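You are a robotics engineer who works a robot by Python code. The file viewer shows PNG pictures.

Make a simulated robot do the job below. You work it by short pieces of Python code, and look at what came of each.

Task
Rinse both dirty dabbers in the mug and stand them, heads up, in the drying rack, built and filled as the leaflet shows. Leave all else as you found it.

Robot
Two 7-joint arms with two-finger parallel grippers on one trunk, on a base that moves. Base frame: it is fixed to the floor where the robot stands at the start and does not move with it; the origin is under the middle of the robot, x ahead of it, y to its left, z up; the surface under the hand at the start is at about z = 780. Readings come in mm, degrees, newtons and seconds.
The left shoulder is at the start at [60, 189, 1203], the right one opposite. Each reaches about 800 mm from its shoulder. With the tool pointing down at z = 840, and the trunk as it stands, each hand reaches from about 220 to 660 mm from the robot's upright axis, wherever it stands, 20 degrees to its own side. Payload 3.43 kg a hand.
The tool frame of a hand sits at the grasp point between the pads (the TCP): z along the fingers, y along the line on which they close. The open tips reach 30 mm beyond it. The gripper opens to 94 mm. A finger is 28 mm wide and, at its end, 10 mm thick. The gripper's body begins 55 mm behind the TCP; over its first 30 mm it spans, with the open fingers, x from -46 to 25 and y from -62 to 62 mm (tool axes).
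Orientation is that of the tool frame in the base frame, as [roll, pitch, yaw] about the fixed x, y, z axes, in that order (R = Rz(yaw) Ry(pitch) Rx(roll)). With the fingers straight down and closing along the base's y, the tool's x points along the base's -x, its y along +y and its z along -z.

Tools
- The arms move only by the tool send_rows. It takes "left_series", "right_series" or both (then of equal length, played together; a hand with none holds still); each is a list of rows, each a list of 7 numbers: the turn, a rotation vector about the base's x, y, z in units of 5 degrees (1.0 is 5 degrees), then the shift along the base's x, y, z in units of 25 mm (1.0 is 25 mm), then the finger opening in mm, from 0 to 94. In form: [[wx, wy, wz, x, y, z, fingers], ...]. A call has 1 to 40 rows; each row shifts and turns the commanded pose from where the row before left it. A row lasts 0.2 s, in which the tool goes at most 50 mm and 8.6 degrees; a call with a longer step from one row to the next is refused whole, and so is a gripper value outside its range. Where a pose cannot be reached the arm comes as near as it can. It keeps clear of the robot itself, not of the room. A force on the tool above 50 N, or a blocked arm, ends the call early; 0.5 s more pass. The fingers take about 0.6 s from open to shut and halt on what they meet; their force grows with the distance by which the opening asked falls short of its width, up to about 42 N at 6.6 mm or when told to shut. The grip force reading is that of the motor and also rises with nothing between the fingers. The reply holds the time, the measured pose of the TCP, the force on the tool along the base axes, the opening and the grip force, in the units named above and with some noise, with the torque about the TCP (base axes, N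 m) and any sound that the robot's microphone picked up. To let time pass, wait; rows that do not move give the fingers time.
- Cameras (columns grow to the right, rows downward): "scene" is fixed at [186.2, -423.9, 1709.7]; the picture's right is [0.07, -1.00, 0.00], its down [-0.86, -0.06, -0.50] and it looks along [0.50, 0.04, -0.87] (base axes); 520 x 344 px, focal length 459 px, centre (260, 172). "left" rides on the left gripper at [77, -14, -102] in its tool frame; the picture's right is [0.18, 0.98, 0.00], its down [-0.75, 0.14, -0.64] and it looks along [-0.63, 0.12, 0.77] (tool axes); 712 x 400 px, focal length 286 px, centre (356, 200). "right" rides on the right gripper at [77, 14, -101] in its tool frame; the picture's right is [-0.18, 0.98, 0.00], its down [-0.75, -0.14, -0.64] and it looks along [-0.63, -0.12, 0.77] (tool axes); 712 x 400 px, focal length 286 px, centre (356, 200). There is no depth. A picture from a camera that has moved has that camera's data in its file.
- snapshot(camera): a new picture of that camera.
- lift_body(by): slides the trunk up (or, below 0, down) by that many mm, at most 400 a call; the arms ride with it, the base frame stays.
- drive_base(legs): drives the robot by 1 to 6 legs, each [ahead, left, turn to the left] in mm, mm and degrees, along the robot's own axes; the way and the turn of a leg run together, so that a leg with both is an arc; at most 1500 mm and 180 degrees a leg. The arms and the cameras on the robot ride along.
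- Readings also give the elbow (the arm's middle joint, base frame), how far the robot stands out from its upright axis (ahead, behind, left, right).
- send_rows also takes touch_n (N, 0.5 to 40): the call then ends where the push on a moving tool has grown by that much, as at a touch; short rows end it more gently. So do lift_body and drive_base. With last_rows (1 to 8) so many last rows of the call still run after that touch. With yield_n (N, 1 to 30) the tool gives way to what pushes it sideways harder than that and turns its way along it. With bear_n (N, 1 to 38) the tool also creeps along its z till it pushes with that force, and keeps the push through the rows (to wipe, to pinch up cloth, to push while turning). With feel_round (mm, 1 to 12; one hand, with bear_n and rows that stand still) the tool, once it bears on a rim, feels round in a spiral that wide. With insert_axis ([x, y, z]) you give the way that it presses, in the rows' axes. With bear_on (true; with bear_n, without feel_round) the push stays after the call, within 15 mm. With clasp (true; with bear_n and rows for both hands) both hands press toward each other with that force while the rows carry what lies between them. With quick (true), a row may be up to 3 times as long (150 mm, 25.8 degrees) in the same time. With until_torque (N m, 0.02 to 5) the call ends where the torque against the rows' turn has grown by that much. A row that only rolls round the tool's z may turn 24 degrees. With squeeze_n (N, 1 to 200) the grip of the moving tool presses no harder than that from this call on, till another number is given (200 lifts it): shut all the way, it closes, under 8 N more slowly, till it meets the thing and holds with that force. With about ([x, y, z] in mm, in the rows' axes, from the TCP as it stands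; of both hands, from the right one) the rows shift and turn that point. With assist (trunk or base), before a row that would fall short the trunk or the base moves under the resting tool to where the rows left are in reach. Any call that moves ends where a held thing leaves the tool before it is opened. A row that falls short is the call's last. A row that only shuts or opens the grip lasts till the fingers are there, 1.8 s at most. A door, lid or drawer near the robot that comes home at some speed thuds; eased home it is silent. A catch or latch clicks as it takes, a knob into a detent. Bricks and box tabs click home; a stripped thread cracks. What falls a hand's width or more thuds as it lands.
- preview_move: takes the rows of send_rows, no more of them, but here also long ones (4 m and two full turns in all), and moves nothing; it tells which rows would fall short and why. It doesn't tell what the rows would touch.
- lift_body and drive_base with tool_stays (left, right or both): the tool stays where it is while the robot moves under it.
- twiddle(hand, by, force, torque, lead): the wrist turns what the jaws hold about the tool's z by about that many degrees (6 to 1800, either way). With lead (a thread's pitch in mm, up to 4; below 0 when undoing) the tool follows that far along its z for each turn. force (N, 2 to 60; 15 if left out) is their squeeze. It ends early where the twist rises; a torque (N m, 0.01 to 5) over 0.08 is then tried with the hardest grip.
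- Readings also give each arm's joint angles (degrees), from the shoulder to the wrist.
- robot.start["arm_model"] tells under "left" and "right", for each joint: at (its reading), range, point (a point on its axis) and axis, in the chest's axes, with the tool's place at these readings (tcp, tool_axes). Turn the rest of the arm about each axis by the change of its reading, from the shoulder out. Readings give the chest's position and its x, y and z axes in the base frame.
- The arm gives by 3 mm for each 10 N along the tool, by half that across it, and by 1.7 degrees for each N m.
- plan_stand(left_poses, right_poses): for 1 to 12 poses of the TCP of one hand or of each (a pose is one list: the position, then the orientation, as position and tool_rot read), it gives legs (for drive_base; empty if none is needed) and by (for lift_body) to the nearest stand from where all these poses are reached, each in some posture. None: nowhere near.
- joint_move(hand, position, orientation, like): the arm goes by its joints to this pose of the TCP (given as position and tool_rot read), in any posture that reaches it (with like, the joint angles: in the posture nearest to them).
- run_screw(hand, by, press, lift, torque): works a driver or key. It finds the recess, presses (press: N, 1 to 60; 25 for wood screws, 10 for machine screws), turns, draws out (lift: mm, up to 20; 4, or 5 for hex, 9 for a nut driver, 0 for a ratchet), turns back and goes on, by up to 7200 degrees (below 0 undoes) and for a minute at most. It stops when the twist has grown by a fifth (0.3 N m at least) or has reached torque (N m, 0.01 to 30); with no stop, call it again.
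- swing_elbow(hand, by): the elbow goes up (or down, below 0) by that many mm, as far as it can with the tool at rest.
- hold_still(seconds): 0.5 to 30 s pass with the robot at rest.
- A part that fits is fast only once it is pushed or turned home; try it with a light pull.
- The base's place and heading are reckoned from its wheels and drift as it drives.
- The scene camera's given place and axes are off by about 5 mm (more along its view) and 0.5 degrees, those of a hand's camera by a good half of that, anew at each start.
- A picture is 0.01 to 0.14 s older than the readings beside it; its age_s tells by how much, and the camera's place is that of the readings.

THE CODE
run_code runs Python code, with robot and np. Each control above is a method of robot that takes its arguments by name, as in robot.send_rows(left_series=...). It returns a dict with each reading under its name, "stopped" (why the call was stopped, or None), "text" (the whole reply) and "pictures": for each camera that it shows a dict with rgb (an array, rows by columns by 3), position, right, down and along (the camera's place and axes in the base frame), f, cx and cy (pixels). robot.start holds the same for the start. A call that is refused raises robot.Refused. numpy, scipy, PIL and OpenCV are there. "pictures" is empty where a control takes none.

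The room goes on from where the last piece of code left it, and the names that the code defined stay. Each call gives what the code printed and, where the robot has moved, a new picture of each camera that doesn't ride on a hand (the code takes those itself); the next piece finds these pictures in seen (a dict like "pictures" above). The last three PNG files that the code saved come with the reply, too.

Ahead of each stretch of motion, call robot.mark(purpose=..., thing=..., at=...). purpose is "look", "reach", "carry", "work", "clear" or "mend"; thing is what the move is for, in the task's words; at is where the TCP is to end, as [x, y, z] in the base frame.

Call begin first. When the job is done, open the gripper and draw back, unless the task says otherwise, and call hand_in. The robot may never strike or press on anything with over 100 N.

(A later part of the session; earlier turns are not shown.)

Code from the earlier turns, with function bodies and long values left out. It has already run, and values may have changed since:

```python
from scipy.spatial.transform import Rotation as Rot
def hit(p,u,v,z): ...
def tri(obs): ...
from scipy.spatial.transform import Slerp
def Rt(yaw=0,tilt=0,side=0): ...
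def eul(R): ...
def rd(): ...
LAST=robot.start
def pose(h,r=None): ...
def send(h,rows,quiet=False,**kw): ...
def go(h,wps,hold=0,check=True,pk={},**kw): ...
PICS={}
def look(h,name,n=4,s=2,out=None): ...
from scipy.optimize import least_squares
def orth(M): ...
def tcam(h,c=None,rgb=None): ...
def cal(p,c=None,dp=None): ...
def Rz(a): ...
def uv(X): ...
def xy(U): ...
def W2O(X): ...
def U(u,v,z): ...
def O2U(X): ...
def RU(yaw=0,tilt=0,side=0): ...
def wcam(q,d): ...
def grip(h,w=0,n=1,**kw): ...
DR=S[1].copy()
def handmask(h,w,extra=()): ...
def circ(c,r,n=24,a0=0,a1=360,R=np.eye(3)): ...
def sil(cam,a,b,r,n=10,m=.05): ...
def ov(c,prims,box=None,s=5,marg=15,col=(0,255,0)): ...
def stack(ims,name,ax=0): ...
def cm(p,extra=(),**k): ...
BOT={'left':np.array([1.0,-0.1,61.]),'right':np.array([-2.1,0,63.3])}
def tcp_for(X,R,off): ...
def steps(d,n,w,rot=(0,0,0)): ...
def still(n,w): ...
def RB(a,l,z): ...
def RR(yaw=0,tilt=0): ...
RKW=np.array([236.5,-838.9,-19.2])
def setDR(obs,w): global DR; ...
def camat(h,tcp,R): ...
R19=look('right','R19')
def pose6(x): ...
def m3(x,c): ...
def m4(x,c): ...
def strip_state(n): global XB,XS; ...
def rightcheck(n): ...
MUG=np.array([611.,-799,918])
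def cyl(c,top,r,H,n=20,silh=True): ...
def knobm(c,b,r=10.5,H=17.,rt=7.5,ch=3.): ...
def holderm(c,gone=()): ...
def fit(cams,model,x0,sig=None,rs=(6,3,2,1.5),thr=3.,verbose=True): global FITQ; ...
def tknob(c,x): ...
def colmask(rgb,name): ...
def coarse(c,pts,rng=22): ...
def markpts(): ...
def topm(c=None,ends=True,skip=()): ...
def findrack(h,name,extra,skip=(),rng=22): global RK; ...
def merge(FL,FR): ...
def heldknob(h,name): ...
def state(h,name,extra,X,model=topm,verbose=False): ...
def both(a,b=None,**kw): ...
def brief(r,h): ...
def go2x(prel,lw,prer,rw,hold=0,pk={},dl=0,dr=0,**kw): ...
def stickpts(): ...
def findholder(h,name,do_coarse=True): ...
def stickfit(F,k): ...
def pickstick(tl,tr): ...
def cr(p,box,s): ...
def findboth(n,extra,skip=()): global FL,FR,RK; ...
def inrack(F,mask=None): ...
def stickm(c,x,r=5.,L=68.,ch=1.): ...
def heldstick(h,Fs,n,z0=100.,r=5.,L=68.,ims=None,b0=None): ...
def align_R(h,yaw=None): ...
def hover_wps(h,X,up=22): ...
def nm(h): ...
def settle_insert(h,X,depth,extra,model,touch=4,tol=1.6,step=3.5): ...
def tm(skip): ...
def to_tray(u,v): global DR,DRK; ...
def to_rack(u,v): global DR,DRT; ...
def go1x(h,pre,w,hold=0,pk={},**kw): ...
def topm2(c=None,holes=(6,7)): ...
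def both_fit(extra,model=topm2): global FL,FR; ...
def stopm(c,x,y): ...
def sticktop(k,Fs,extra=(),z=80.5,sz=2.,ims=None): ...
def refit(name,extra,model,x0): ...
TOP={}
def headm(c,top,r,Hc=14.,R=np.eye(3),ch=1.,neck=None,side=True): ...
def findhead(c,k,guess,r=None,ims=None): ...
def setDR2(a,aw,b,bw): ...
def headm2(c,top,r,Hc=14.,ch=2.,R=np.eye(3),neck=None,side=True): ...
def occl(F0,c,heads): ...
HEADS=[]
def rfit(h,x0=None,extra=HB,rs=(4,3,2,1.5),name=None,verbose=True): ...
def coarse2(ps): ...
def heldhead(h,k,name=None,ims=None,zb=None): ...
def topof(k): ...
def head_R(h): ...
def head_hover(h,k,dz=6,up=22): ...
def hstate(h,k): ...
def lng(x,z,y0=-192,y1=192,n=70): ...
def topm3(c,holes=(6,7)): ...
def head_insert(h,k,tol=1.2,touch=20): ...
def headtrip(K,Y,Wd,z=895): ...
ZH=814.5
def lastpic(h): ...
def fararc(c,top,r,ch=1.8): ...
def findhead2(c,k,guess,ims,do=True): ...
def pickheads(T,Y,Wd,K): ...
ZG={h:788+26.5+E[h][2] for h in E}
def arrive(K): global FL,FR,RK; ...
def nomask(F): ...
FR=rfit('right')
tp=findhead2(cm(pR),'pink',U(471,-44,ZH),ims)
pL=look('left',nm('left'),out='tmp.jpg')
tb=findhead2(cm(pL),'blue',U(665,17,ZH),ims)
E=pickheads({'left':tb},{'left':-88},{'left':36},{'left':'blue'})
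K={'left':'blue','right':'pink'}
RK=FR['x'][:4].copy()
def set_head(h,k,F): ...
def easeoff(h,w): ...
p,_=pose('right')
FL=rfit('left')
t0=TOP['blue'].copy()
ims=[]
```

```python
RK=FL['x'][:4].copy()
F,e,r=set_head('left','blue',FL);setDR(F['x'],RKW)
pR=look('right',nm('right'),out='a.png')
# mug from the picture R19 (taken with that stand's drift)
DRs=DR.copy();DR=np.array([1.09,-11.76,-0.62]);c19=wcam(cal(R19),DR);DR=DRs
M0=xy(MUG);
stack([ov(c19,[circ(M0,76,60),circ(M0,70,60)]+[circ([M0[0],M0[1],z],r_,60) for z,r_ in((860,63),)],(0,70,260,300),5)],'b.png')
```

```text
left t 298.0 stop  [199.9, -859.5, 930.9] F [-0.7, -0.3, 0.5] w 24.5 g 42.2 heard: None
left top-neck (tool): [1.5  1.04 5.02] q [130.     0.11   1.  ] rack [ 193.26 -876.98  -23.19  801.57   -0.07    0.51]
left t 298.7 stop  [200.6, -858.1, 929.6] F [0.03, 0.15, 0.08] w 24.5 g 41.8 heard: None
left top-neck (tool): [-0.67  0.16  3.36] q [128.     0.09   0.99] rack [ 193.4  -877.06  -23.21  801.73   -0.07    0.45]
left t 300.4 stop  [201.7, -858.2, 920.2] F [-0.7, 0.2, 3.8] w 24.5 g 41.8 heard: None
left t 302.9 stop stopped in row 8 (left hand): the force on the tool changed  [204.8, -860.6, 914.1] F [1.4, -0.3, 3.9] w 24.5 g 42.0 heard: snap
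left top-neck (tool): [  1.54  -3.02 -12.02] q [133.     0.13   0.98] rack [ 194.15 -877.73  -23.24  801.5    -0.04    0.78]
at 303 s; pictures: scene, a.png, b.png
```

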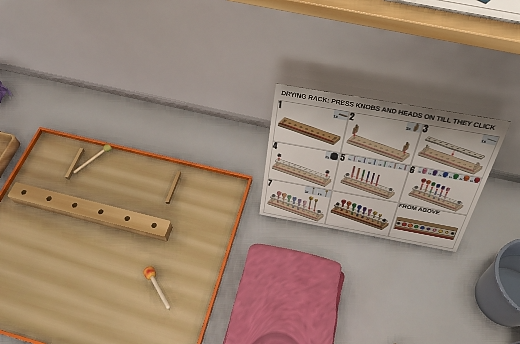

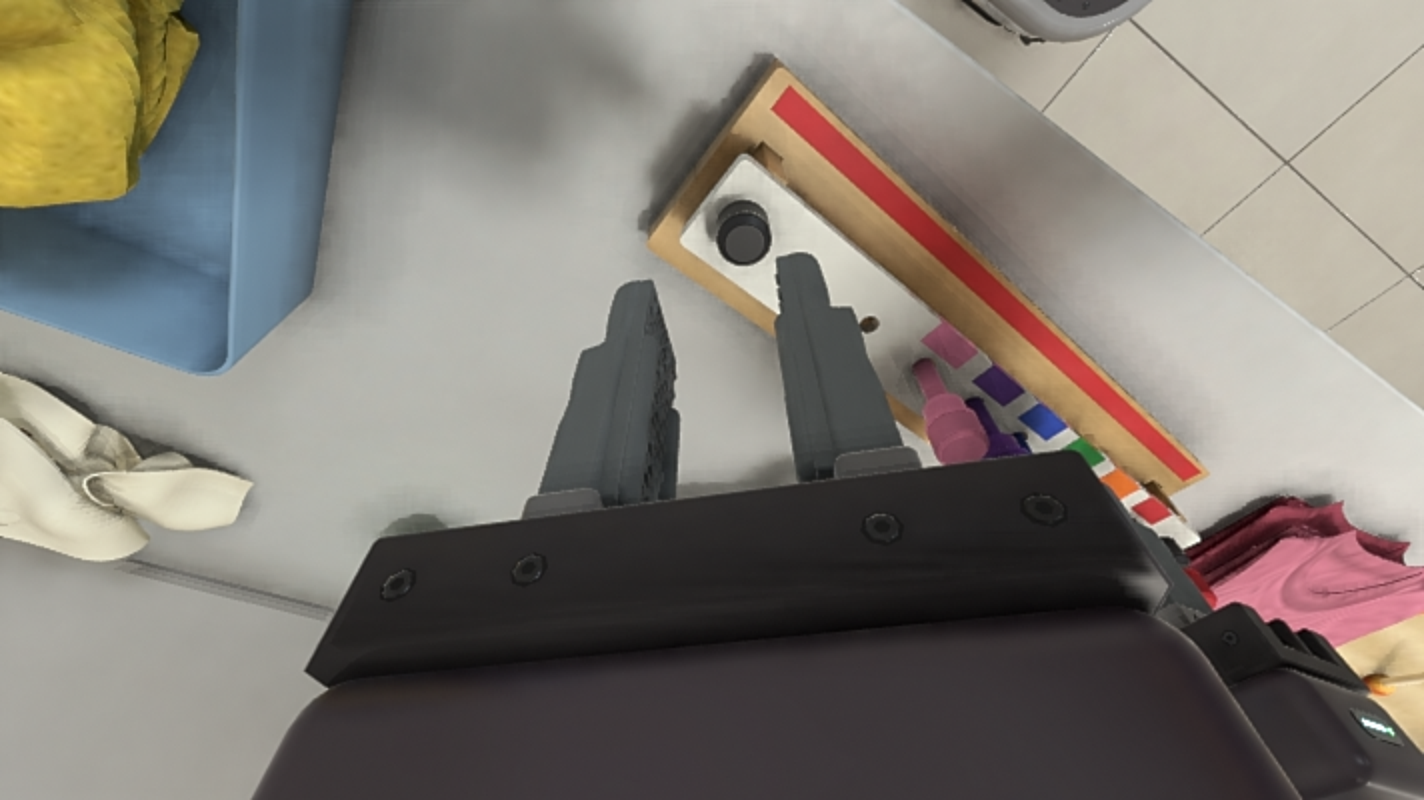

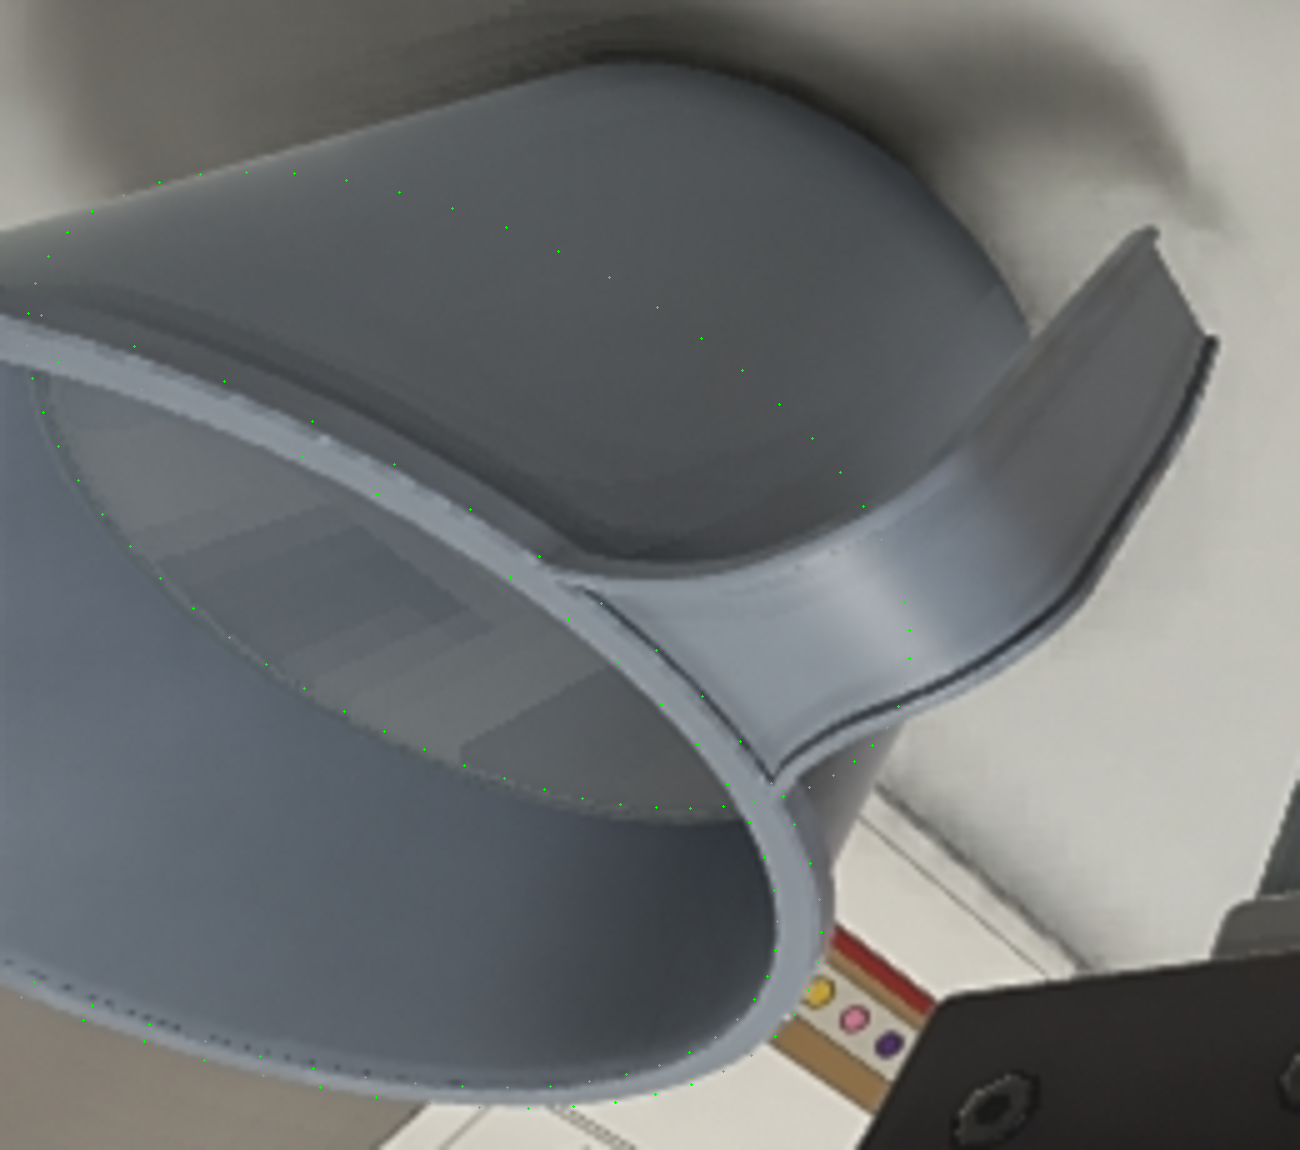

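```python
D1_=np.array([.25,1.09,-.11]);W={n:wcam(cal(PICS[n]),D1_) for n in('L3','R3','L4','R4','L6')};W.update({n:cal(PICS[n]) for n in('L0','R0','S2')})
for n in W: W[n]['mask']=handmask(PICS[n]['hand'],PICS[n]['w']) if n!='S2' else None
h1=T_=tri([(W['S2'],149.7,273),(W['L3'],136,208),(W['R0'],348.5,201),(W['L0'],31,50)]);t1=tri([(W['S2'],168,308.5),(W['L3'],46.5,244.8)])
h2=tri([(W['S2'],107.3,147.7),(W['L3'],441,185),(W['R3'],512,221)]);t2=tri([(W['S2'],73.6,172.5),(W['L3'],411,101),(W['R3'],587,173.5)])
for a in(h1,t1,h2,t2): print(uv(a[0]),a[1])
def frame(ax):
    ax=ax/np.linalg.norm(ax);e1=np.cross([0,0,1.],ax) if abs(ax[2])<.95 else np.cross([0,1.,0],ax);e1/=np.linalg.norm(e1);return np.c_[e1,np.cross(ax,e1),ax]
def endarc(c,P_,R,r,sgn):
    d=R.T@(c['position']-P_);a=np.degrees(np.arctan2(d[1],d[0]))
    if sgn*d[2]>0: a+=180
    return circ(P_,r,8,a-60,a+60,R)
def dabm(c,tip,top,rs,rh,Lh,ch=1.5):
    tip=np.asarray(tip,float);top=np.asarray(top,float);R=frame(top-tip);ax=R[:,2];nk=top-Lh*ax
    return sil(c,tip+3*ax,nk-6*ax,rs,14)+sil(c,nk+2*ax,top-2*ax,rh,6)+[endarc(c,tip+.5*ax,R,rs-.3,-1),endarc(c,top-ch*.5*ax,R,rh-ch*.4,1),endarc(c,nk+ch*.5*ax,R,rh-ch*.4,-1)]
DAB={};ims=[]
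for k,hh,tt,rs_,rh,Lh,ns in((1,h1,t1,4,10,22,['L3','R0','L0','S2']),(2,h2,t2,3.2,7.5,16,['L3','R3','S2'])):
    ax=(hh[0]-tt[0])/np.linalg.norm(hh[0]-tt[0]);m=lambda x,c:dabm(c,x[:3],x[3:6],*x[6:])
    x=fit([W[n] for n in ns],m,np.r_[tt[0],hh[0]+ax*Lh/2,rs_,rh,Lh],sig=[3]*6+[1,2,4],rs=(3,2,1.5,1.5),thr=2);DAB[k]=x
    d=uv(x[3:6]-x[:3]);print(k,'tip',uv(x[:3]),'top',uv(x[3:6]),'L',np.linalg.norm(d),'yaw',np.degrees(np.arctan2(d[1],d[0])),'pitch',np.degrees(np.arcsin(d[2]/np.linalg.norm(d))))
    ims.append(np.concatenate([np.pad(i,[(0,max(0,620-i.shape[0])),(0,0),(0,0)])[:620] for i in [ov(W[n],m(x,W[n]),s=5,marg=6) for n in ns[:2]]],1))
stack(ims,'a.png')
```

```text
[ 473.77 -101.24  796.62] [array([ 0.1, -0.1]), array([-0.7, -0.3]), array([-0.5,  0.5]), array([1.1, 0.2])]
[ 412.46 -169.94  828.11] [array([ 0.5, -0.6]), array([-1.4, -0.8])]
[727.75 105.3  796.78] [array([0.1, 0.5]), array([-0.1, -0.6]), array([-0.1,  1.3])]
[648.48 153.47 793.45] [array([0.1, 0.3]), array([ 0.2, -0.1]), array([0.2, 0.4])]
fit [ 375.15 -242.37  827.45  453.87 -181.89  793.06    3.08   10.93   16.83] n 208 med 0.33 inl 0.67
1 tip [ 413.51 -168.79  827.45] top [479.69 -94.79 793.06] L 105.06028220551424 yaw 48.19427440187085 pitch -19.10364197861411
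fit [665.49  31.01 792.72 741.36 -36.77 797.1    2.9    7.97  16.08] n 155 med 0.35 inl 0.64
2 tip [648.27 153.58 792.72] top [735.37 101.   797.1 ] L 101.83170916823832 yaw -31.11863280040159 pitch 2.467483376613649
at 303 s; pictures: a.png
```

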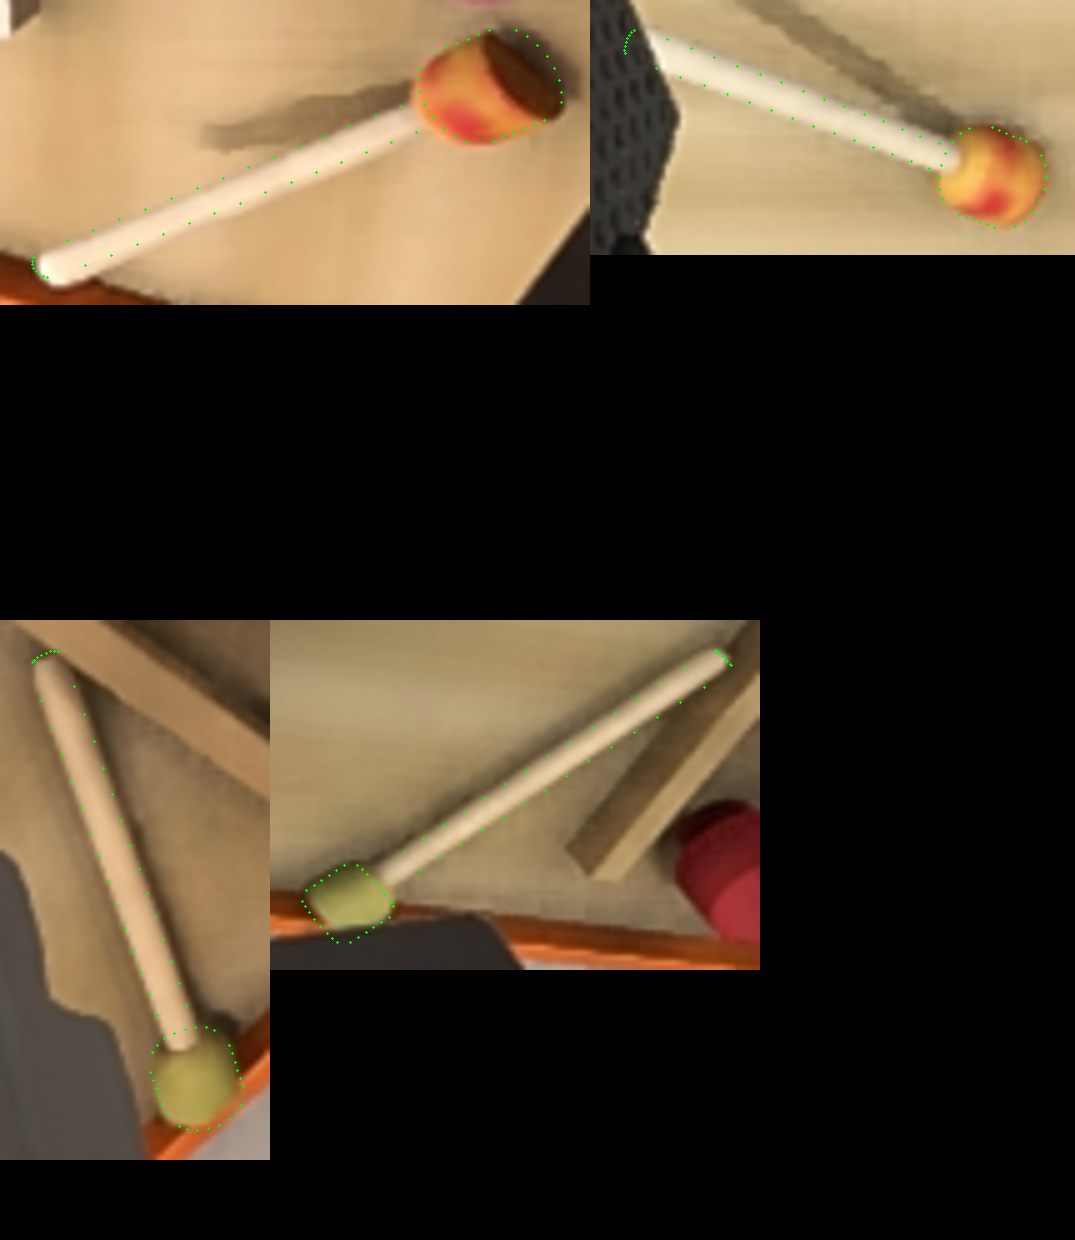

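```python
AM=robot.start['arm_model']
def fk(h,q):
    m=AM[h];R=np.eye(3);t=np.zeros(3);pts=[]
    for i in range(7):
        Ri=Rot.from_rotvec(np.radians(q[i]-m['at'][i])*np.array(m['axis'][i])/np.linalg.norm(m['axis'][i])).as_matrix();p=np.array(m['point'][i])
        pts.append(R@p+t);t=R@(p-Ri@p)+t;R=R@Ri
    return R@np.array(m['tcp'])+t,R@orth(np.array(m['tool_axes']).T),pts
for h in('left','right'):
    p,R,_=fk(h,LAST[h+'_joint angles']);Rc=np.array(LAST['chest axes']).T;print(Rc@p+LAST['chest position'],LAST[h+'_position'],eul(Rc@R),LAST[h+'_tool_rot'])
def ik(h,p,R,q0,zc=1202):
    rg=np.array(AM[h]['range']);p=np.asarray(p,float)-[0,0,zc];mid=rg.mean(1);half=(rg[:,1]-rg[:,0])/2
    def res(q):
        a,b,_=fk(h,q);return np.r_[a-p,3*np.degrees(Rot.from_matrix(b@R.T).as_rotvec()),.15*((q-mid)/half)**4,1e-3*(q-q0)]
    s=least_squares(res,np.clip(q0,rg[:,0]+1,rg[:,1]-1),bounds=(rg[:,0],rg[:,1]));return s.x,np.linalg.norm(s.fun[:6]),np.min(np.minimum(s.x-rg[:,0],rg[:,1]-s.x))
def chain(h,poses,q0,verbose=True):
    q=np.array(q0,float);p0,R0_,_=fk(h,q);p0=p0+[0,0,1202]
    for n,p,R in poses:
        sl=Slerp([0,1],Rot.from_matrix([R0_,R]));we=0;wm=99
        for t in np.linspace(0,1,7)[1:]:
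            q,e,mg=ik(h,p0+t*(np.array(p)-p0),sl(t).as_matrix(),q);we=max(we,e);wm=min(wm,mg)
        p0,R0_=np.array(p,float),R
        if verbose: print(h,n,np.round(q),'err',round(we,1),'margin',round(wm),'end',round(mg))
def at(g,R,robot_uv,gz=26): return np.array(g,float)-R@[0,0,gz]-[robot_uv[0],robot_uv[1],0]
q0=[0,35,25,95,0,25,0]
SM=(60,-799);SI=(-170,-880)
for h,yp,tp,gp,SPk,yr,yi,gi in(('right',149,0,(683,133,793),(140,260),85,171,(364,-918,853)),('left',-132,19,(434,-146,817),(10,-280),-85,-189,(370,-879,853))):
    s=np.sign(yp)
    chain(h,[('mid',[440,-s*150,960],Rt(yp/2)),('pick',at(gp,Rt(yp,tp),SPk),Rt(yp,tp)),('carry',[440,-s*150,1000],Rt(yr,20)),('over',at((611,-799+s*10,985),Rt(yr,38),SM),Rt(yr,38)),('rinse',at((611,-799+s*10,884),Rt(yr,38),SM),Rt(yr,38)),
       ('over',at((611,-799+s*10,985),Rt(yr,38),SM),Rt(yr,38)),('back',[470,-s*170,990],Rt(s*130,-20)),('level',[500,-s*60,950],Rt(s*160,-60)),('insert',at(gi,Rt(yi,-90),SI),Rt(yi,-90))],q0)
```

```text
[ 202.39 -860.35  915.43] [204.8, -860.6, 914.1] [179.5    0.11  77.85] [179.6, 0.1, 77.9]
[  110.93 -1053.36   964.86] [112.9, -1053.9, 963.6] [-179.79    0.03 -154.43] [-179.8, 0.1, -154.6]
right mid [ -6.  39.  11. 106.   0.  23. -69.] err 0.0 margin 31 end 32
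right pick [  -7.   76.    4.   68.    0.   32. -142.] err 0.0 margin 23 end 23
right carry [   5.   34.   12.  108.   40.   32. -125.] err 0.0 margin 23 end 23
right over [  -7.   55.    2.   83.   56.   47. -120.] err 0.0 margin 8 end 8
right rinse [  -7.   68.    6.   74.   62.   43. -129.] err 0.0 margin 9 end 12
right over [  -7.   55.    2.   83.   56.   47. -120.] err 0.0 margin 8 end 8
right back [-11.  32.  18. 105. -50.  23. -72.] err 0.0 margin 12 end 32
right level [ -35.   21.   76.   63. -113.   50.  -21.] err 0.0 margin 5 end 5
right insert [ -33.   57.   95.    2. -131.   55.  -20.] err 52.6 margin 0 end 0
left mid [ -6.  39.  11. 106.   0.  23. -60.] err 0.0 margin 31 end 32
left pick [   0.   56.   27.   78.   25.   35. -154.] err 0.0 margin 18 end 18
left carry [   5.   31.   18.  105.   39.   33. -124.] err 0.0 margin 20 end 22
left over [  -7.   55.    2.   83.   56.   47. -120.] err 0.0 margin 8 end 8
left rinse [  -7.   68.    6.   74.   62.   43. -129.] err 0.0 margin 9 end 12
left over [  -7.   55.    2.   83.   56.   47. -120.] err 0.0 margin 8 end 8
left back [-11.  32.  18. 105. -50.  23. -72.] err 0.0 margin 12 end 32
left level [ -35.   21.   76.   63. -113.   50.  -21.] err 0.0 margin 5 end 5
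left insert [ -30.   59.   95.    2. -156.   55.  -10.] err 41.9 margin 0 end 0
at 303 s; pictures: none, as the robot has not moved
```

```python
gi=(364,-918,853)
for SI in[(-170,-880),(-230,-900),(-230,-950),(-280,-920)]:
    for yi in(171,160):
        R=Rt(yi,-90);p=at(gi,R,SI);o=[]
        q,e,mg=ik('right',p,R,np.array([-30,60,40,60,30,-70,-160.]));o.append(('B',np.round(q).tolist(),round(e,1),round(mg)))
        for zc in(1050,980):
            q,e,mg=ik('right',p,R,np.array([-30,40,60,30,-140,45,-20.]),zc);o.append((zc,np.round(q).tolist(),round(e,1),round(mg)))
        print(SI,yi,*o)
```

```text
(-170, -880) 171 ('B', [-37.0, 104.0, -12.0, 97.0, 46.0, -96.0, -172.0], np.float64(6.4), 0) (1050, [-34.0, 8.0, 95.0, 51.0, -131.0, 55.0, -20.0], np.float64(49.7), 0) (980, [-34.0, -8.0, 95.0, 60.0, -131.0, 55.0, -24.0], np.float64(37.9), 0)
(-170, -880) 160 ('B', [-41.0, 103.0, -12.0, 93.0, 58.0, -91.0, -172.0], np.float64(18.5), 0) (1050, [-36.0, 10.0, 95.0, 43.0, -117.0, 55.0, -28.0], np.float64(57.4), 0) (980, [-37.0, -5.0, 95.0, 53.0, -116.0, 55.0, -33.0], np.float64(49.2), 0)
(-230, -900) 171 ('B', [-33.0, 103.0, -12.0, 88.0, 39.0, -88.0, -172.0], np.float64(29.8), 0) (1050, [-32.0, 27.0, 95.0, 21.0, -130.0, 55.0, -27.0], np.float64(27.7), 0) (980, [-32.0, 10.0, 95.0, 35.0, -130.0, 55.0, -30.0], np.float64(20.2), 0)
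(-230, -900) 160 ('B', [-36.0, 103.0, -12.0, 85.0, 50.0, -85.0, -172.0], np.float64(43.3), 0) (1050, [-35.0, 33.0, 95.0, 8.0, -114.0, 55.0, -40.0], np.float64(37.8), 0) (980, [-35.0, 14.0, 95.0, 24.0, -114.0, 55.0, -41.0], np.float64(33.5), 0)
(-230, -950) 171 ('B', [-38.0, 103.0, -12.0, 84.0, 42.0, -84.0, -172.0], np.float64(41.2), 0) (1050, [-38.0, 38.0, 95.0, 2.0, -122.0, 55.0, -37.0], np.float64(22.8), 0) (980, [-38.0, 18.0, 95.0, 21.0, -122.0, 55.0, -38.0], np.float64(19.2), 0)
(-230, -950) 160 ('B', [-41.0, 103.0, -12.0, 81.0, 52.0, -82.0, -172.0], np.float64(57.0), 0) (1050, [-39.0, 37.0, 94.0, 2.0, -111.0, 55.0, -43.0], np.float64(40.2), 0) (980, [-40.0, 24.0, 95.0, 8.0, -108.0, 55.0, -50.0], np.float64(36.3), 0)
(-280, -920) 171 ('B', [-30.0, 104.0, -12.0, 78.0, 33.0, -79.0, -172.0], np.float64(47.9), 0) (1050, [-32.0, 45.0, 87.0, 2.0, -129.0, 55.0, -33.0], np.float64(7.9), 0) (980, [-32.0, 31.0, 93.0, 7.0, -126.0, 55.0, -38.0], np.float64(0.0), 0)
(-280, -920) 160 ('B', [-33.0, 104.0, -12.0, 76.0, 43.0, -78.0, -172.0], np.float64(63.7), 0) (1050, [-34.0, 47.0, 82.0, 2.0, -115.0, 55.0, -43.0], np.float64(26.6), 0) (980, [-34.0, 34.0, 89.0, 2.0, -112.0, 55.0, -49.0], np.float64(19.8), 0)
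at 303 s; pictures: none, as the robot has not moved
```

```python
out=[]
for su in(-140,-200,-260,-320):
  for sv in(-560,-640,-720,-800,-880):
    for yi in(160,171,185,200):
        R=Rt(yi,-90);p=at(gi,R,(su,sv))
        for tag,q0_,zc in(('B-',[10,60,40,50,-30,-60,-160.],1202),('B+',[-20,60,40,50,30,-60,160.],1202),('B-',[10,40,40,50,-30,-50,-160.],1100),('B+',[-20,40,40,50,30,-50,160.],1100),('A',[-10,40,60,30,-140,40,-20.],1050)):
            q,e,mg=ik('right',p,R,np.array(q0_),zc)
            if e<.5 and mg>7: out.append((tag,zc,round(mg),su,sv,yi,np.round(q).astype(int).tolist()))
for tag in('B-','B+','A'):
    for zc in(1202,1100,1050):
        for o in sorted([o for o in out if o[0]==tag and o[1]==zc],key=lambda o:-o[2])[:7]: print(o)
```

```text
('B-', 1202, 20, -320, -560, 200, [31, 119, -4, 22, -60, -65, -144])
('B-', 1202, 16, -260, -560, 200, [35, 93, 32, 27, -59, -74, -156])
('B-', 1202, 14, -320, -640, 200, [22, 98, 25, 26, -47, -68, -158])
('B-', 1202, 11, -200, -560, 200, [41, 82, 52, 25, -62, -80, -161])
('B-', 1202, 9, -320, -560, 185, [26, 97, 27, 26, -34, -64, -163])
('B-', 1202, 8, -260, -640, 200, [26, 83, 49, 26, -48, -75, -164])
('B-', 1202, 7, -320, -720, 200, [12, 90, 37, 26, -35, -68, -165])
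('B-', 1100, 23, -320, -560, 200, [31, 75, 38, 30, -58, -68, -149])
('B-', 1100, 18, -260, -560, 200, [35, 61, 59, 29, -59, -73, -154])
('B-', 1100, 15, -320, -640, 200, [22, 65, 54, 29, -47, -66, -157])
('B-', 1100, 13, -200, -560, 200, [41, 51, 72, 33, -63, -78, -159])
('B-', 1100, 11, -260, -640, 200, [26, 52, 71, 32, -49, -73, -161])
('B-', 1100, 10, -320, -560, 185, [26, 64, 55, 28, -35, -62, -162])
('B-', 1100, 9, -320, -720, 200, [12, 59, 63, 29, -36, -65, -163])
('B+', 1202, 22, -320, -880, 160, [-29, 111, 6, 26, 56, -66, 150])
('B+', 1202, 14, -260, -880, 160, [-33, 90, 37, 26, 57, -74, 158])
('B+', 1202, 12, -320, -800, 160, [-20, 95, 28, 26, 44, -68, 160])
('B+', 1202, 10, -320, -880, 171, [-25, 97, 26, 26, 38, -65, 162])
('B+', 1202, 9, -200, -880, 160, [-39, 79, 56, 25, 60, -80, 163])
('B+', 1100, 21, -320, -880, 160, [-29, 72, 42, 29, 55, -67, 151])
('B+', 1100, 16, -260, -880, 160, [-33, 59, 62, 29, 57, -73, 156])
('B+', 1100, 14, -320, -800, 160, [-20, 63, 56, 28, 45, -66, 158])
('B+', 1100, 12, -320, -880, 171, [-25, 64, 55, 28, 39, -64, 160])
('B+', 1100, 11, -200, -880, 160, [-39, 49, 74, 35, 61, -79, 161])
('B+', 1100, 9, -260, -800, 160, [-23, 51, 72, 33, 46, -73, 163])
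('B+', 1100, 8, -260, -880, 171, [-29, 52, 71, 32, 41, -70, 164])
at 303 s; pictures: none, as the robot has not moved
```

```python
print('handle root',[uv(hit(c19,u,v,917)) for u,v in((112,186),(155,226))])
def Ry(a): return Rot.from_euler('y',a,degrees=True).as_matrix()
def HO(s,lean=20,P0=(430,0,985)):
    """s=+1: right hand gives, left takes. returns giver R, taker R, head direction"""
    Rg=Ry(-lean)@Rt(-90*s,-45);Rk_=Ry(-lean)@Rt(-90*s,45);return Rg,Rk_,Rg[:,0]
for s,g,tk,yp,tp,gp,SPk,yr,SM,gi,sg in((1,'right','left',-131.8,19,(423.6,-157.5,822),(20,-60),-38,(10,-765),(370,-879,960),16),(-1,'left','right',149,0,(683,133,793),(135,10),48,(10,-950),(364,-918,960),40)):
    Rg,Rk_,d=HO(s);print(d,Rk_[:,2]);Gp=np.array([420,-25*s,975.]);Hd=Gp+d*(97-sg)
    hd=np.array([np.cos(np.radians(yr)),np.sin(np.radians(yr)),0]);gm=np.array([611,-799,0])+hd*25
    chain(g,[('mid',[440,-s*150,960],Rt(yp/2)),('pick',at(gp,Rt(yp,tp),SPk),Rt(yp,tp)),('carry',[450,-s*100,1000],Rt(yr,30)),('over',at(gm+[0,0,1000],Rt(yr,40),SM),Rt(yr,40)),('rinse',at(gm+[0,0,890],Rt(yr,40),SM),Rt(yr,40)),
       ('over',at(gm+[0,0,1000],Rt(yr,40),SM),Rt(yr,40)),('give',Gp-Rg@[0,0,24],Rg),('watch',[330,-s*(300 if s>0 else 230),960],Rt(s*10,0))],q0)
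    chain(tk,[('wait',[400,s*260,1000],Rt(-88*s)),('pre',Hd+d*60-Rk_@[0,0,22],Rk_),('take',Hd-Rk_@[0,0,22],Rk_),('over',np.array(gi)-[*SM,0]+[0,0,60],Rt(-88 if s>0 else 72)),('in',np.array(gi)-[*SM,0]-[0,0,55],Rt(-88 if s>0 else 72))],q0)
```

```text
handle root [array([ 538.27, -809.28,  917.  ]), array([ 539.48, -773.66,  917.  ])]
[-0.24  0.71  0.66] [ 0.24 -0.71 -0.66]
right mid [ -6.  39.  11. 106.   0.  23.  72.] err 0.0 margin 31 end 32
right pick [-20.  61.  14.  86. -15.  37. 165.] err 0.0 margin 7 end 7
right carry [-26.  15.  45.  94. -67.  29. 125.] err 0.0 margin 12 end 26
right over [-27.  55.   5.  75. -59.  43. 109.] err 0.0 margin 12 end 12
right rinse [-27.  69.   7.  66. -67.  39. 120.] err 0.0 margin 13 end 16
right over [-27.  56.   3.  76. -59.  43. 109.] err 0.0 margin 12 end 12
right give [-0. 15. 54. 95. 95. 45. -7.] err 0.0 margin 10 end 10
right watch [ 22.  21.  30. 117.  -0.  12. -32.] err 0.0 margin 13 end 30
left wait [  12.   28.   15.  113.   -0.   24. -100.] err 0.0 margin 31 end 31
left pre [  10.   -5.   51.  108.   76.   50. -172.] err 0.0 margin 0 end 0
left take [   1.   -6.   67.   94.   84.   46. -172.] err 0.0 margin 0 end 0
left over [-45.  39.   5.  99.   0.  38. -43.] err 0.0 margin 10 end 17
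left in [-45.  54.   8.  94.   0.  24. -43.] err 0.0 margin 20 end 31
[-0.24 -0.71  0.66] [ 0.24  0.71 -0.66]
left mid [ -6.  39.  11. 106.   0.  23.  80.] err 0.0 margin 31 end 32
left pick [ -8.  77.   3.  67.   0.  33. 157.] err 0.0 margin 15 end 15
left carry [-27.  22.  36.  96. -61.  33. 129.] err 0.0 margin 20 end 22
left over [-16.  50.   9.  80. -64.  40. 114.] err 0.0 margin 15 end 15
left rinse [-16.  61.  20.  67. -72.  37. 126.] err 0.0 margin 16 end 18
left over [-16.  50.   8.  81. -64.  40. 114.] err 0.0 margin 15 end 15
left give [-0. 16. 53. 97. 96. 45. -8.] err 0.0 margin 10 end 10
left watch [  9.  18.  34. 119.  -0.  10. -19.] err 0.0 margin 13 end 28
right wait [  12.   28.   15.  113.   -0.   24. -100.] err 0.0 margin 31 end 31
right pre [   6.   -6.   58.  102.   79.   48. -172.] err 0.0 margin 0 end 0
right take [  -3.   -6.   72.   87.   86.   44. -171.] err 0.0 margin 0 end 1
right over [-37.  29.  11. 111.   0.  30. -35.] err 0.0 margin 10 end 25
right in [-37.  45.  16. 104.   0.  15. -35.] err 0.0 margin 28 end 40
at 303 s; pictures: none, as the robot has not moved
```

```python
def takerR(d):
    z=-d/np.linalg.norm(d);x=Rz(LAST['robot x, y, heading'][2])@np.array([-1.,0,0]);x-=z*(x@z);x/=np.linalg.norm(x);return np.c_[x,np.cross(z,x),z]
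robot.mark(purpose='clear',thing='blue head',at=RB(400,240,1000).tolist())
p,_=pose('left')
r=go2x(easeoff('left',35),[(p+[0,0,50],None,35),(RB(400,240,1000),RR(-10),34)],[],[(RB(415,-200,965),RR(-45),26),(RB(430,-150,950),RR(-131.8,19),22)],hold=1,pk=dict(acc=12,blend=15,wv=8.2))
pL=look('left',nm('left'),out='b.png')
robot.mark(purpose='reach',thing='big dirty dabber',at=U(423.6,-157.5,845).tolist())
r=to_tray(15,-20)
pR=look('right',nm('right'),out='tmp.jpg');c=cm(pR)
x=DAB[1];pr=dabm(c,W2O(x[:3]),W2O(x[3:6]),*x[6:])
stack([ov(c,pr,(150,0,560,260),3)],'a.png')
```

```text
left t 309.0 stop  [239.8, -578.7, 999.4] F [-0.2, 0.8, -0.7] w 34.7 g 0.0 heard: None
right t 309.0 stop  [170.0, -964.7, 949.0] F [0.1, 1.0, 0.0] w 22.7 g 0.1 heard: None
drive None t 313.0 [  8.22 -16.11   0.  ] -1.026380416413879 {} w 34.7 22.7
at 313 s; pictures: scene, b.png, a.png
```

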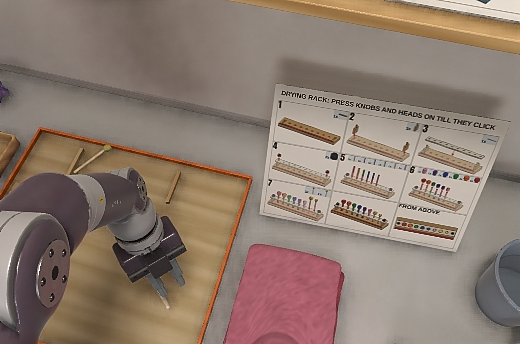

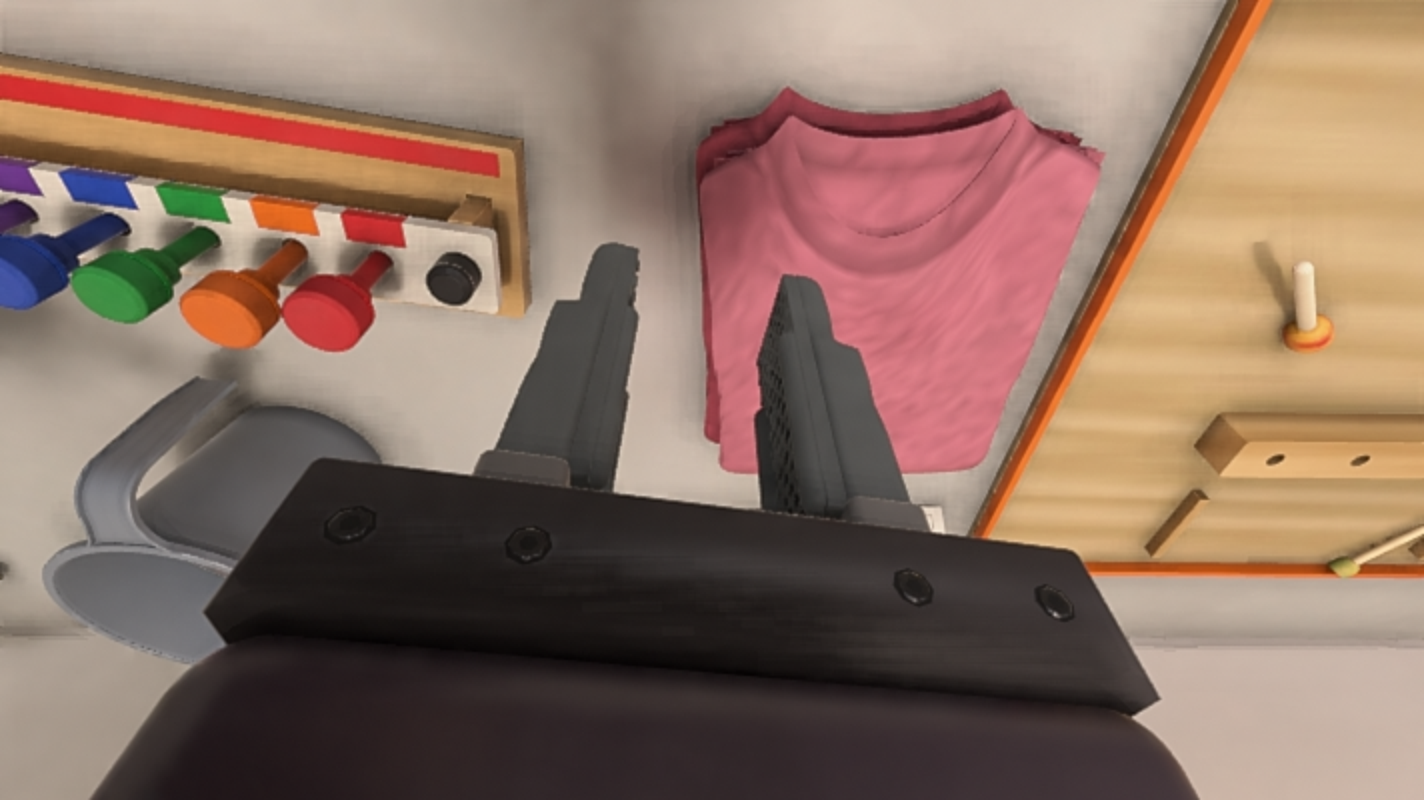

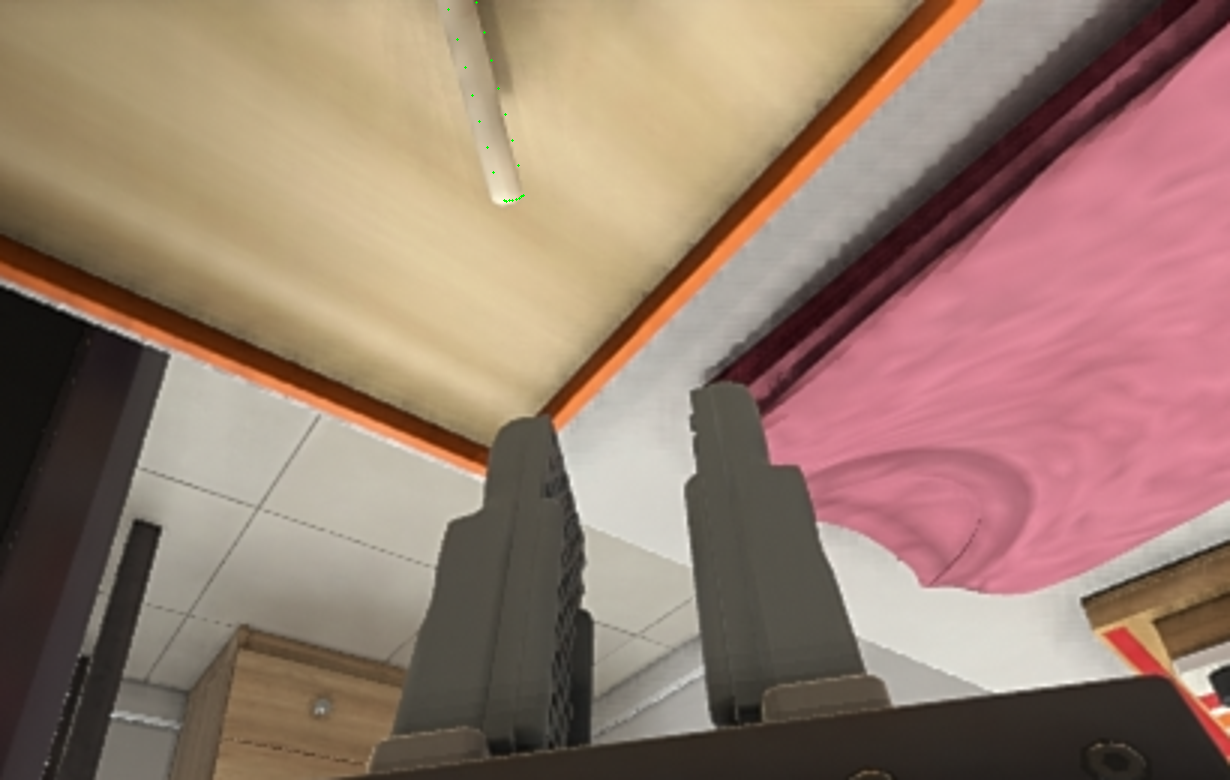

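```python
def dab_pose(k):
    x=DAB[k];return W2O(x[:3]),W2O(x[3:6])
def gripR(d):
    x=d/np.linalg.norm(d);z=np.array([0,0,-1.]);z-=x*(z@x);z/=np.linalg.norm(z);return np.c_[x,np.cross(z,x),z]
tip,top=dab_pose(1);d=(top-tip)/np.linalg.norm(top-tip);R=gripR(d);g=tip+17*d
r=go('right',[(g-R@[0,0,23+65],R,22),(g-R@[0,0,23+28],R,22)],hold=1,pk=dict(v=25,acc=9,vend=6))
def dabfit(h,k,tip,top,sz=1.,free=False):
    c=cm(look(h,nm(h),out='tmp.jpg'));dm_=DAB[k][6:];L=np.linalg.norm(top-tip)
    ax=(top-tip)/L;yaw=np.degrees(np.arctan2(ax[1],ax[0]));pit=np.degrees(np.arcsin(ax[2]))
    def ends(x):
        a=np.array([np.cos(np.radians(x[4]))*np.cos(np.radians(x[3])),np.cos(np.radians(x[4]))*np.sin(np.radians(x[3])),np.sin(np.radians(x[4]))]);return x[:3],x[:3]+L*a
    m=lambda x,c:dabm(c,*ends(x),*x[5:])
    x=fit([c],m,np.r_[tip,yaw,pit,dm_],sig=[4,4,sz,2,.7,.4,1,2],rs=(9,6,4,2,1.5),thr=3)
    a,b=ends(x);print('tip in tool',c['R'].T@(a-c['tcp']),'top',c['R'].T@(b-c['tcp']));return a,b,c,m(x,c),x
tip,top,c,pr,x=dabfit('right',1,tip,top)
stack([ov(c,pr,(280,0,440,200),5)],'a.png')
```

```text
right t 314.7 stop  [404.5, -271.3, 870.5] F [0.1, 0.2, -0.4] w 22.7 g 0.1 heard: None
fit [ 375.47 -289.11  826.78   33.65  -18.97    3.91    9.78   20.48] n 39 med 0.17 inl 0.9
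tip in tool [-18.08  -0.92  51.5 ] top [86.98 -0.57 50.99]
at 315 s; pictures: scene, a.png
```

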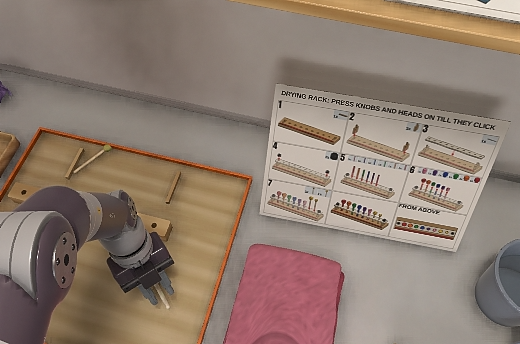

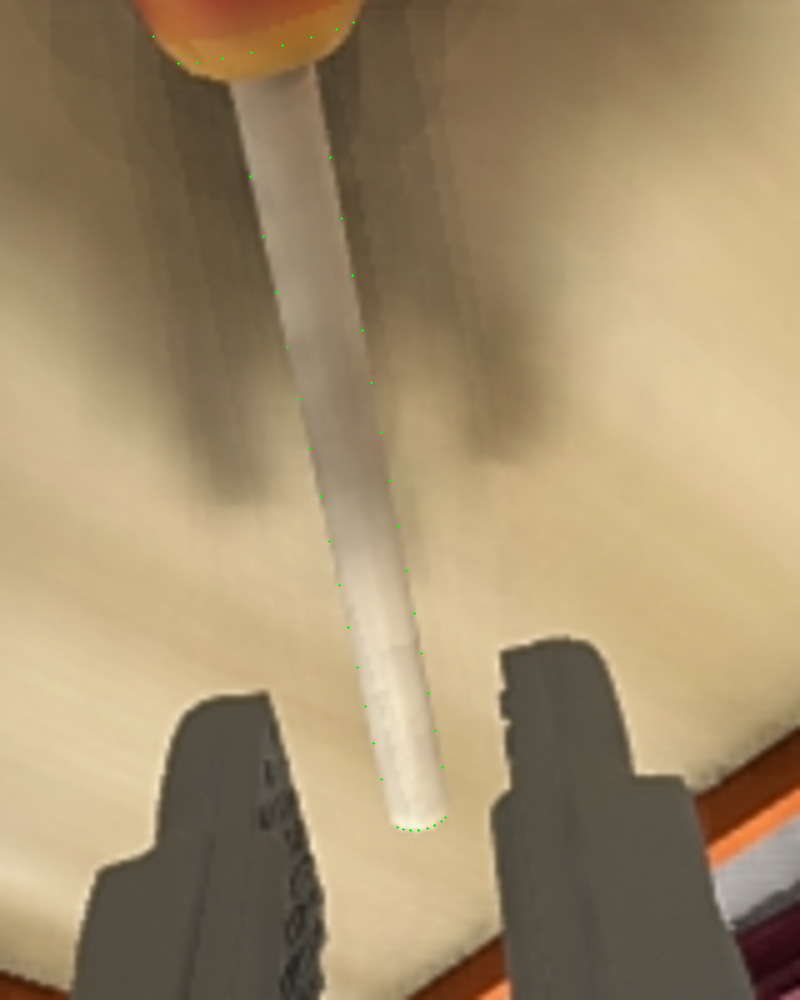

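```python
DAB[1][6:]=[3.95,10.5,18]
R=c['R'];r=send('right',steps(R@[0,-.8,20],2,20)+steps(R@[0,0,8.3],2,20)+still(1,20))
r=grip('right',0)
robot.mark(purpose='carry',thing='big dirty dabber',at=RB(470,-70,1010).tolist())
p,R=pose('right')
r=go('right',[(p+[0,0,70],None,0),(RB(480,-70,1010),RR(-50,40),0)],hold=1,pk=dict(acc=11,blend=25))
pR=look('right',nm('right'),out='tmp.jpg');t=tcam('right',rgb=pR['rgb']);t['mask']=handmask('right',pR['w'])
def tdab(h,k,tip0,L,name=None,sz=1.):
    p=PICS[name or lastpic(h)];t=tcam(h,rgb=p['rgb']);t['mask']=handmask(h,p['w'])
    ends=lambda x:(x[:3],x[:3]+L*np.array([1,np.radians(x[3]),np.radians(x[4])]))
    m=lambda x,c:dabm(c,*ends(x),*DAB[k][6:]);x=fit([t],m,np.r_[tip0,0,0],sig=[2,.5,sz,.5,1],rs=(5,3,2,1.5));return ends(x),ov(t,m(x,t),(280,0,440,200),4)
(e0,e1),im=tdab('right',1,[-18,0,23],105.);print(e0,e1);stack([im],'a.png')
```

```text
right t 315.8 stop  [396.2, -275.8, 843.6] F [0.3, 0.2, 0.1] w 19.7 g 0.2 heard: None
right t 316.4 stop  [396.4, -276.7, 843.3] F [0.2, 0.11, 0.28] w 6.3 g 41.5 heard: None
right t 320.0 stop  [465.0, -237.3, 1010.6] F [-1.3, -1.4, -5.0] w 6.3 g 41.9 heard: None
fit [-16.66   0.11  23.37  -0.03   0.36] n 19 med 0.1 inl 1.0
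[-16.66   0.11  23.37] [88.34  0.06 24.03]
at 320 s; pictures: scene, a.png
```

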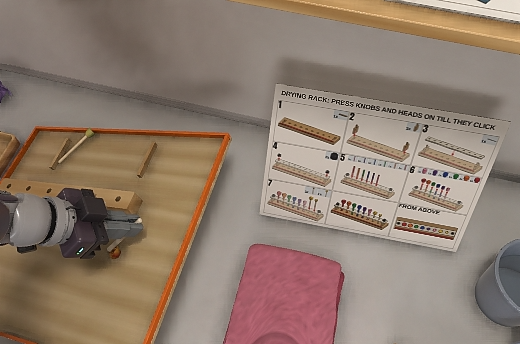

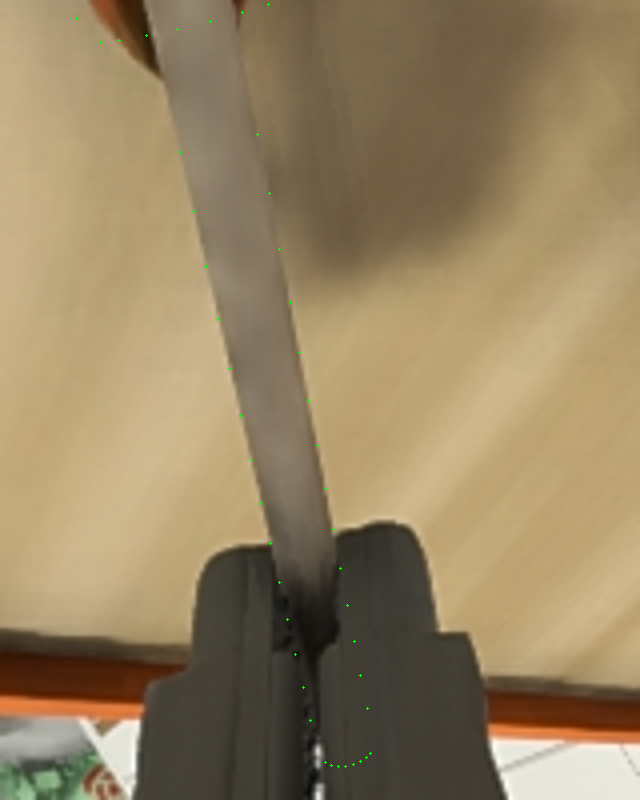

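```python
print(LAST['text'])
S3=look('scene','S3',8,3);pL=look('left',nm('left'),out='b.png');pR=look('right',nm('right'),out='c.png')
```

```text
time_s: 320.0
left_position: [473.1, 79.8, 998.2]
left_tool_rot: [-179.9, 0.1, 154.5]
left_wrist_force: [-0.2, 0.4, -0.2]
left_ft_torque: [0.02, 0.02, -0.03]
left_width: 34.7
left_gripper_force: 0.1
left_joint angles: [8.1, 19.4, 28.8, 105.6, 0.4, 26.0, -18.7]
left_elbow: [320.8, 96.8, 1433.4]
right_position: [465.0, -237.3, 1010.6]
right_tool_rot: [-179.8, 39.8, 115.2]
right_wrist_force: [-1.3, -1.4, -5.0]
right_ft_torque: [-0.18, -0.01, 0.02]
right_width: 6.3
right_gripper_force: 41.9
right_joint angles: [-33.2, 25.9, 38.8, 84.3, -62.8, 45.8, 134.4]
right_elbow: [247.3, -172.2, 1382.4]
right joints allow a turn about the tool's z of: [40.0, -310.0]
trunk travel left (down, up): [-775.0, 215.0]
robot x, y, heading: [19.9, -44.2, -15.2]
stands out: [508.0, 265.0, 289.0, 279.0]
chest position: [25.0, -42.9, 1202.6]
chest axes: [[0.9651, -0.2618, -0.0019], [0.2618, 0.9651, -0.0004], [0.0019, -0.0001, 1.0]]
at 324 s; pictures: S3.png, b.png, c.png
```

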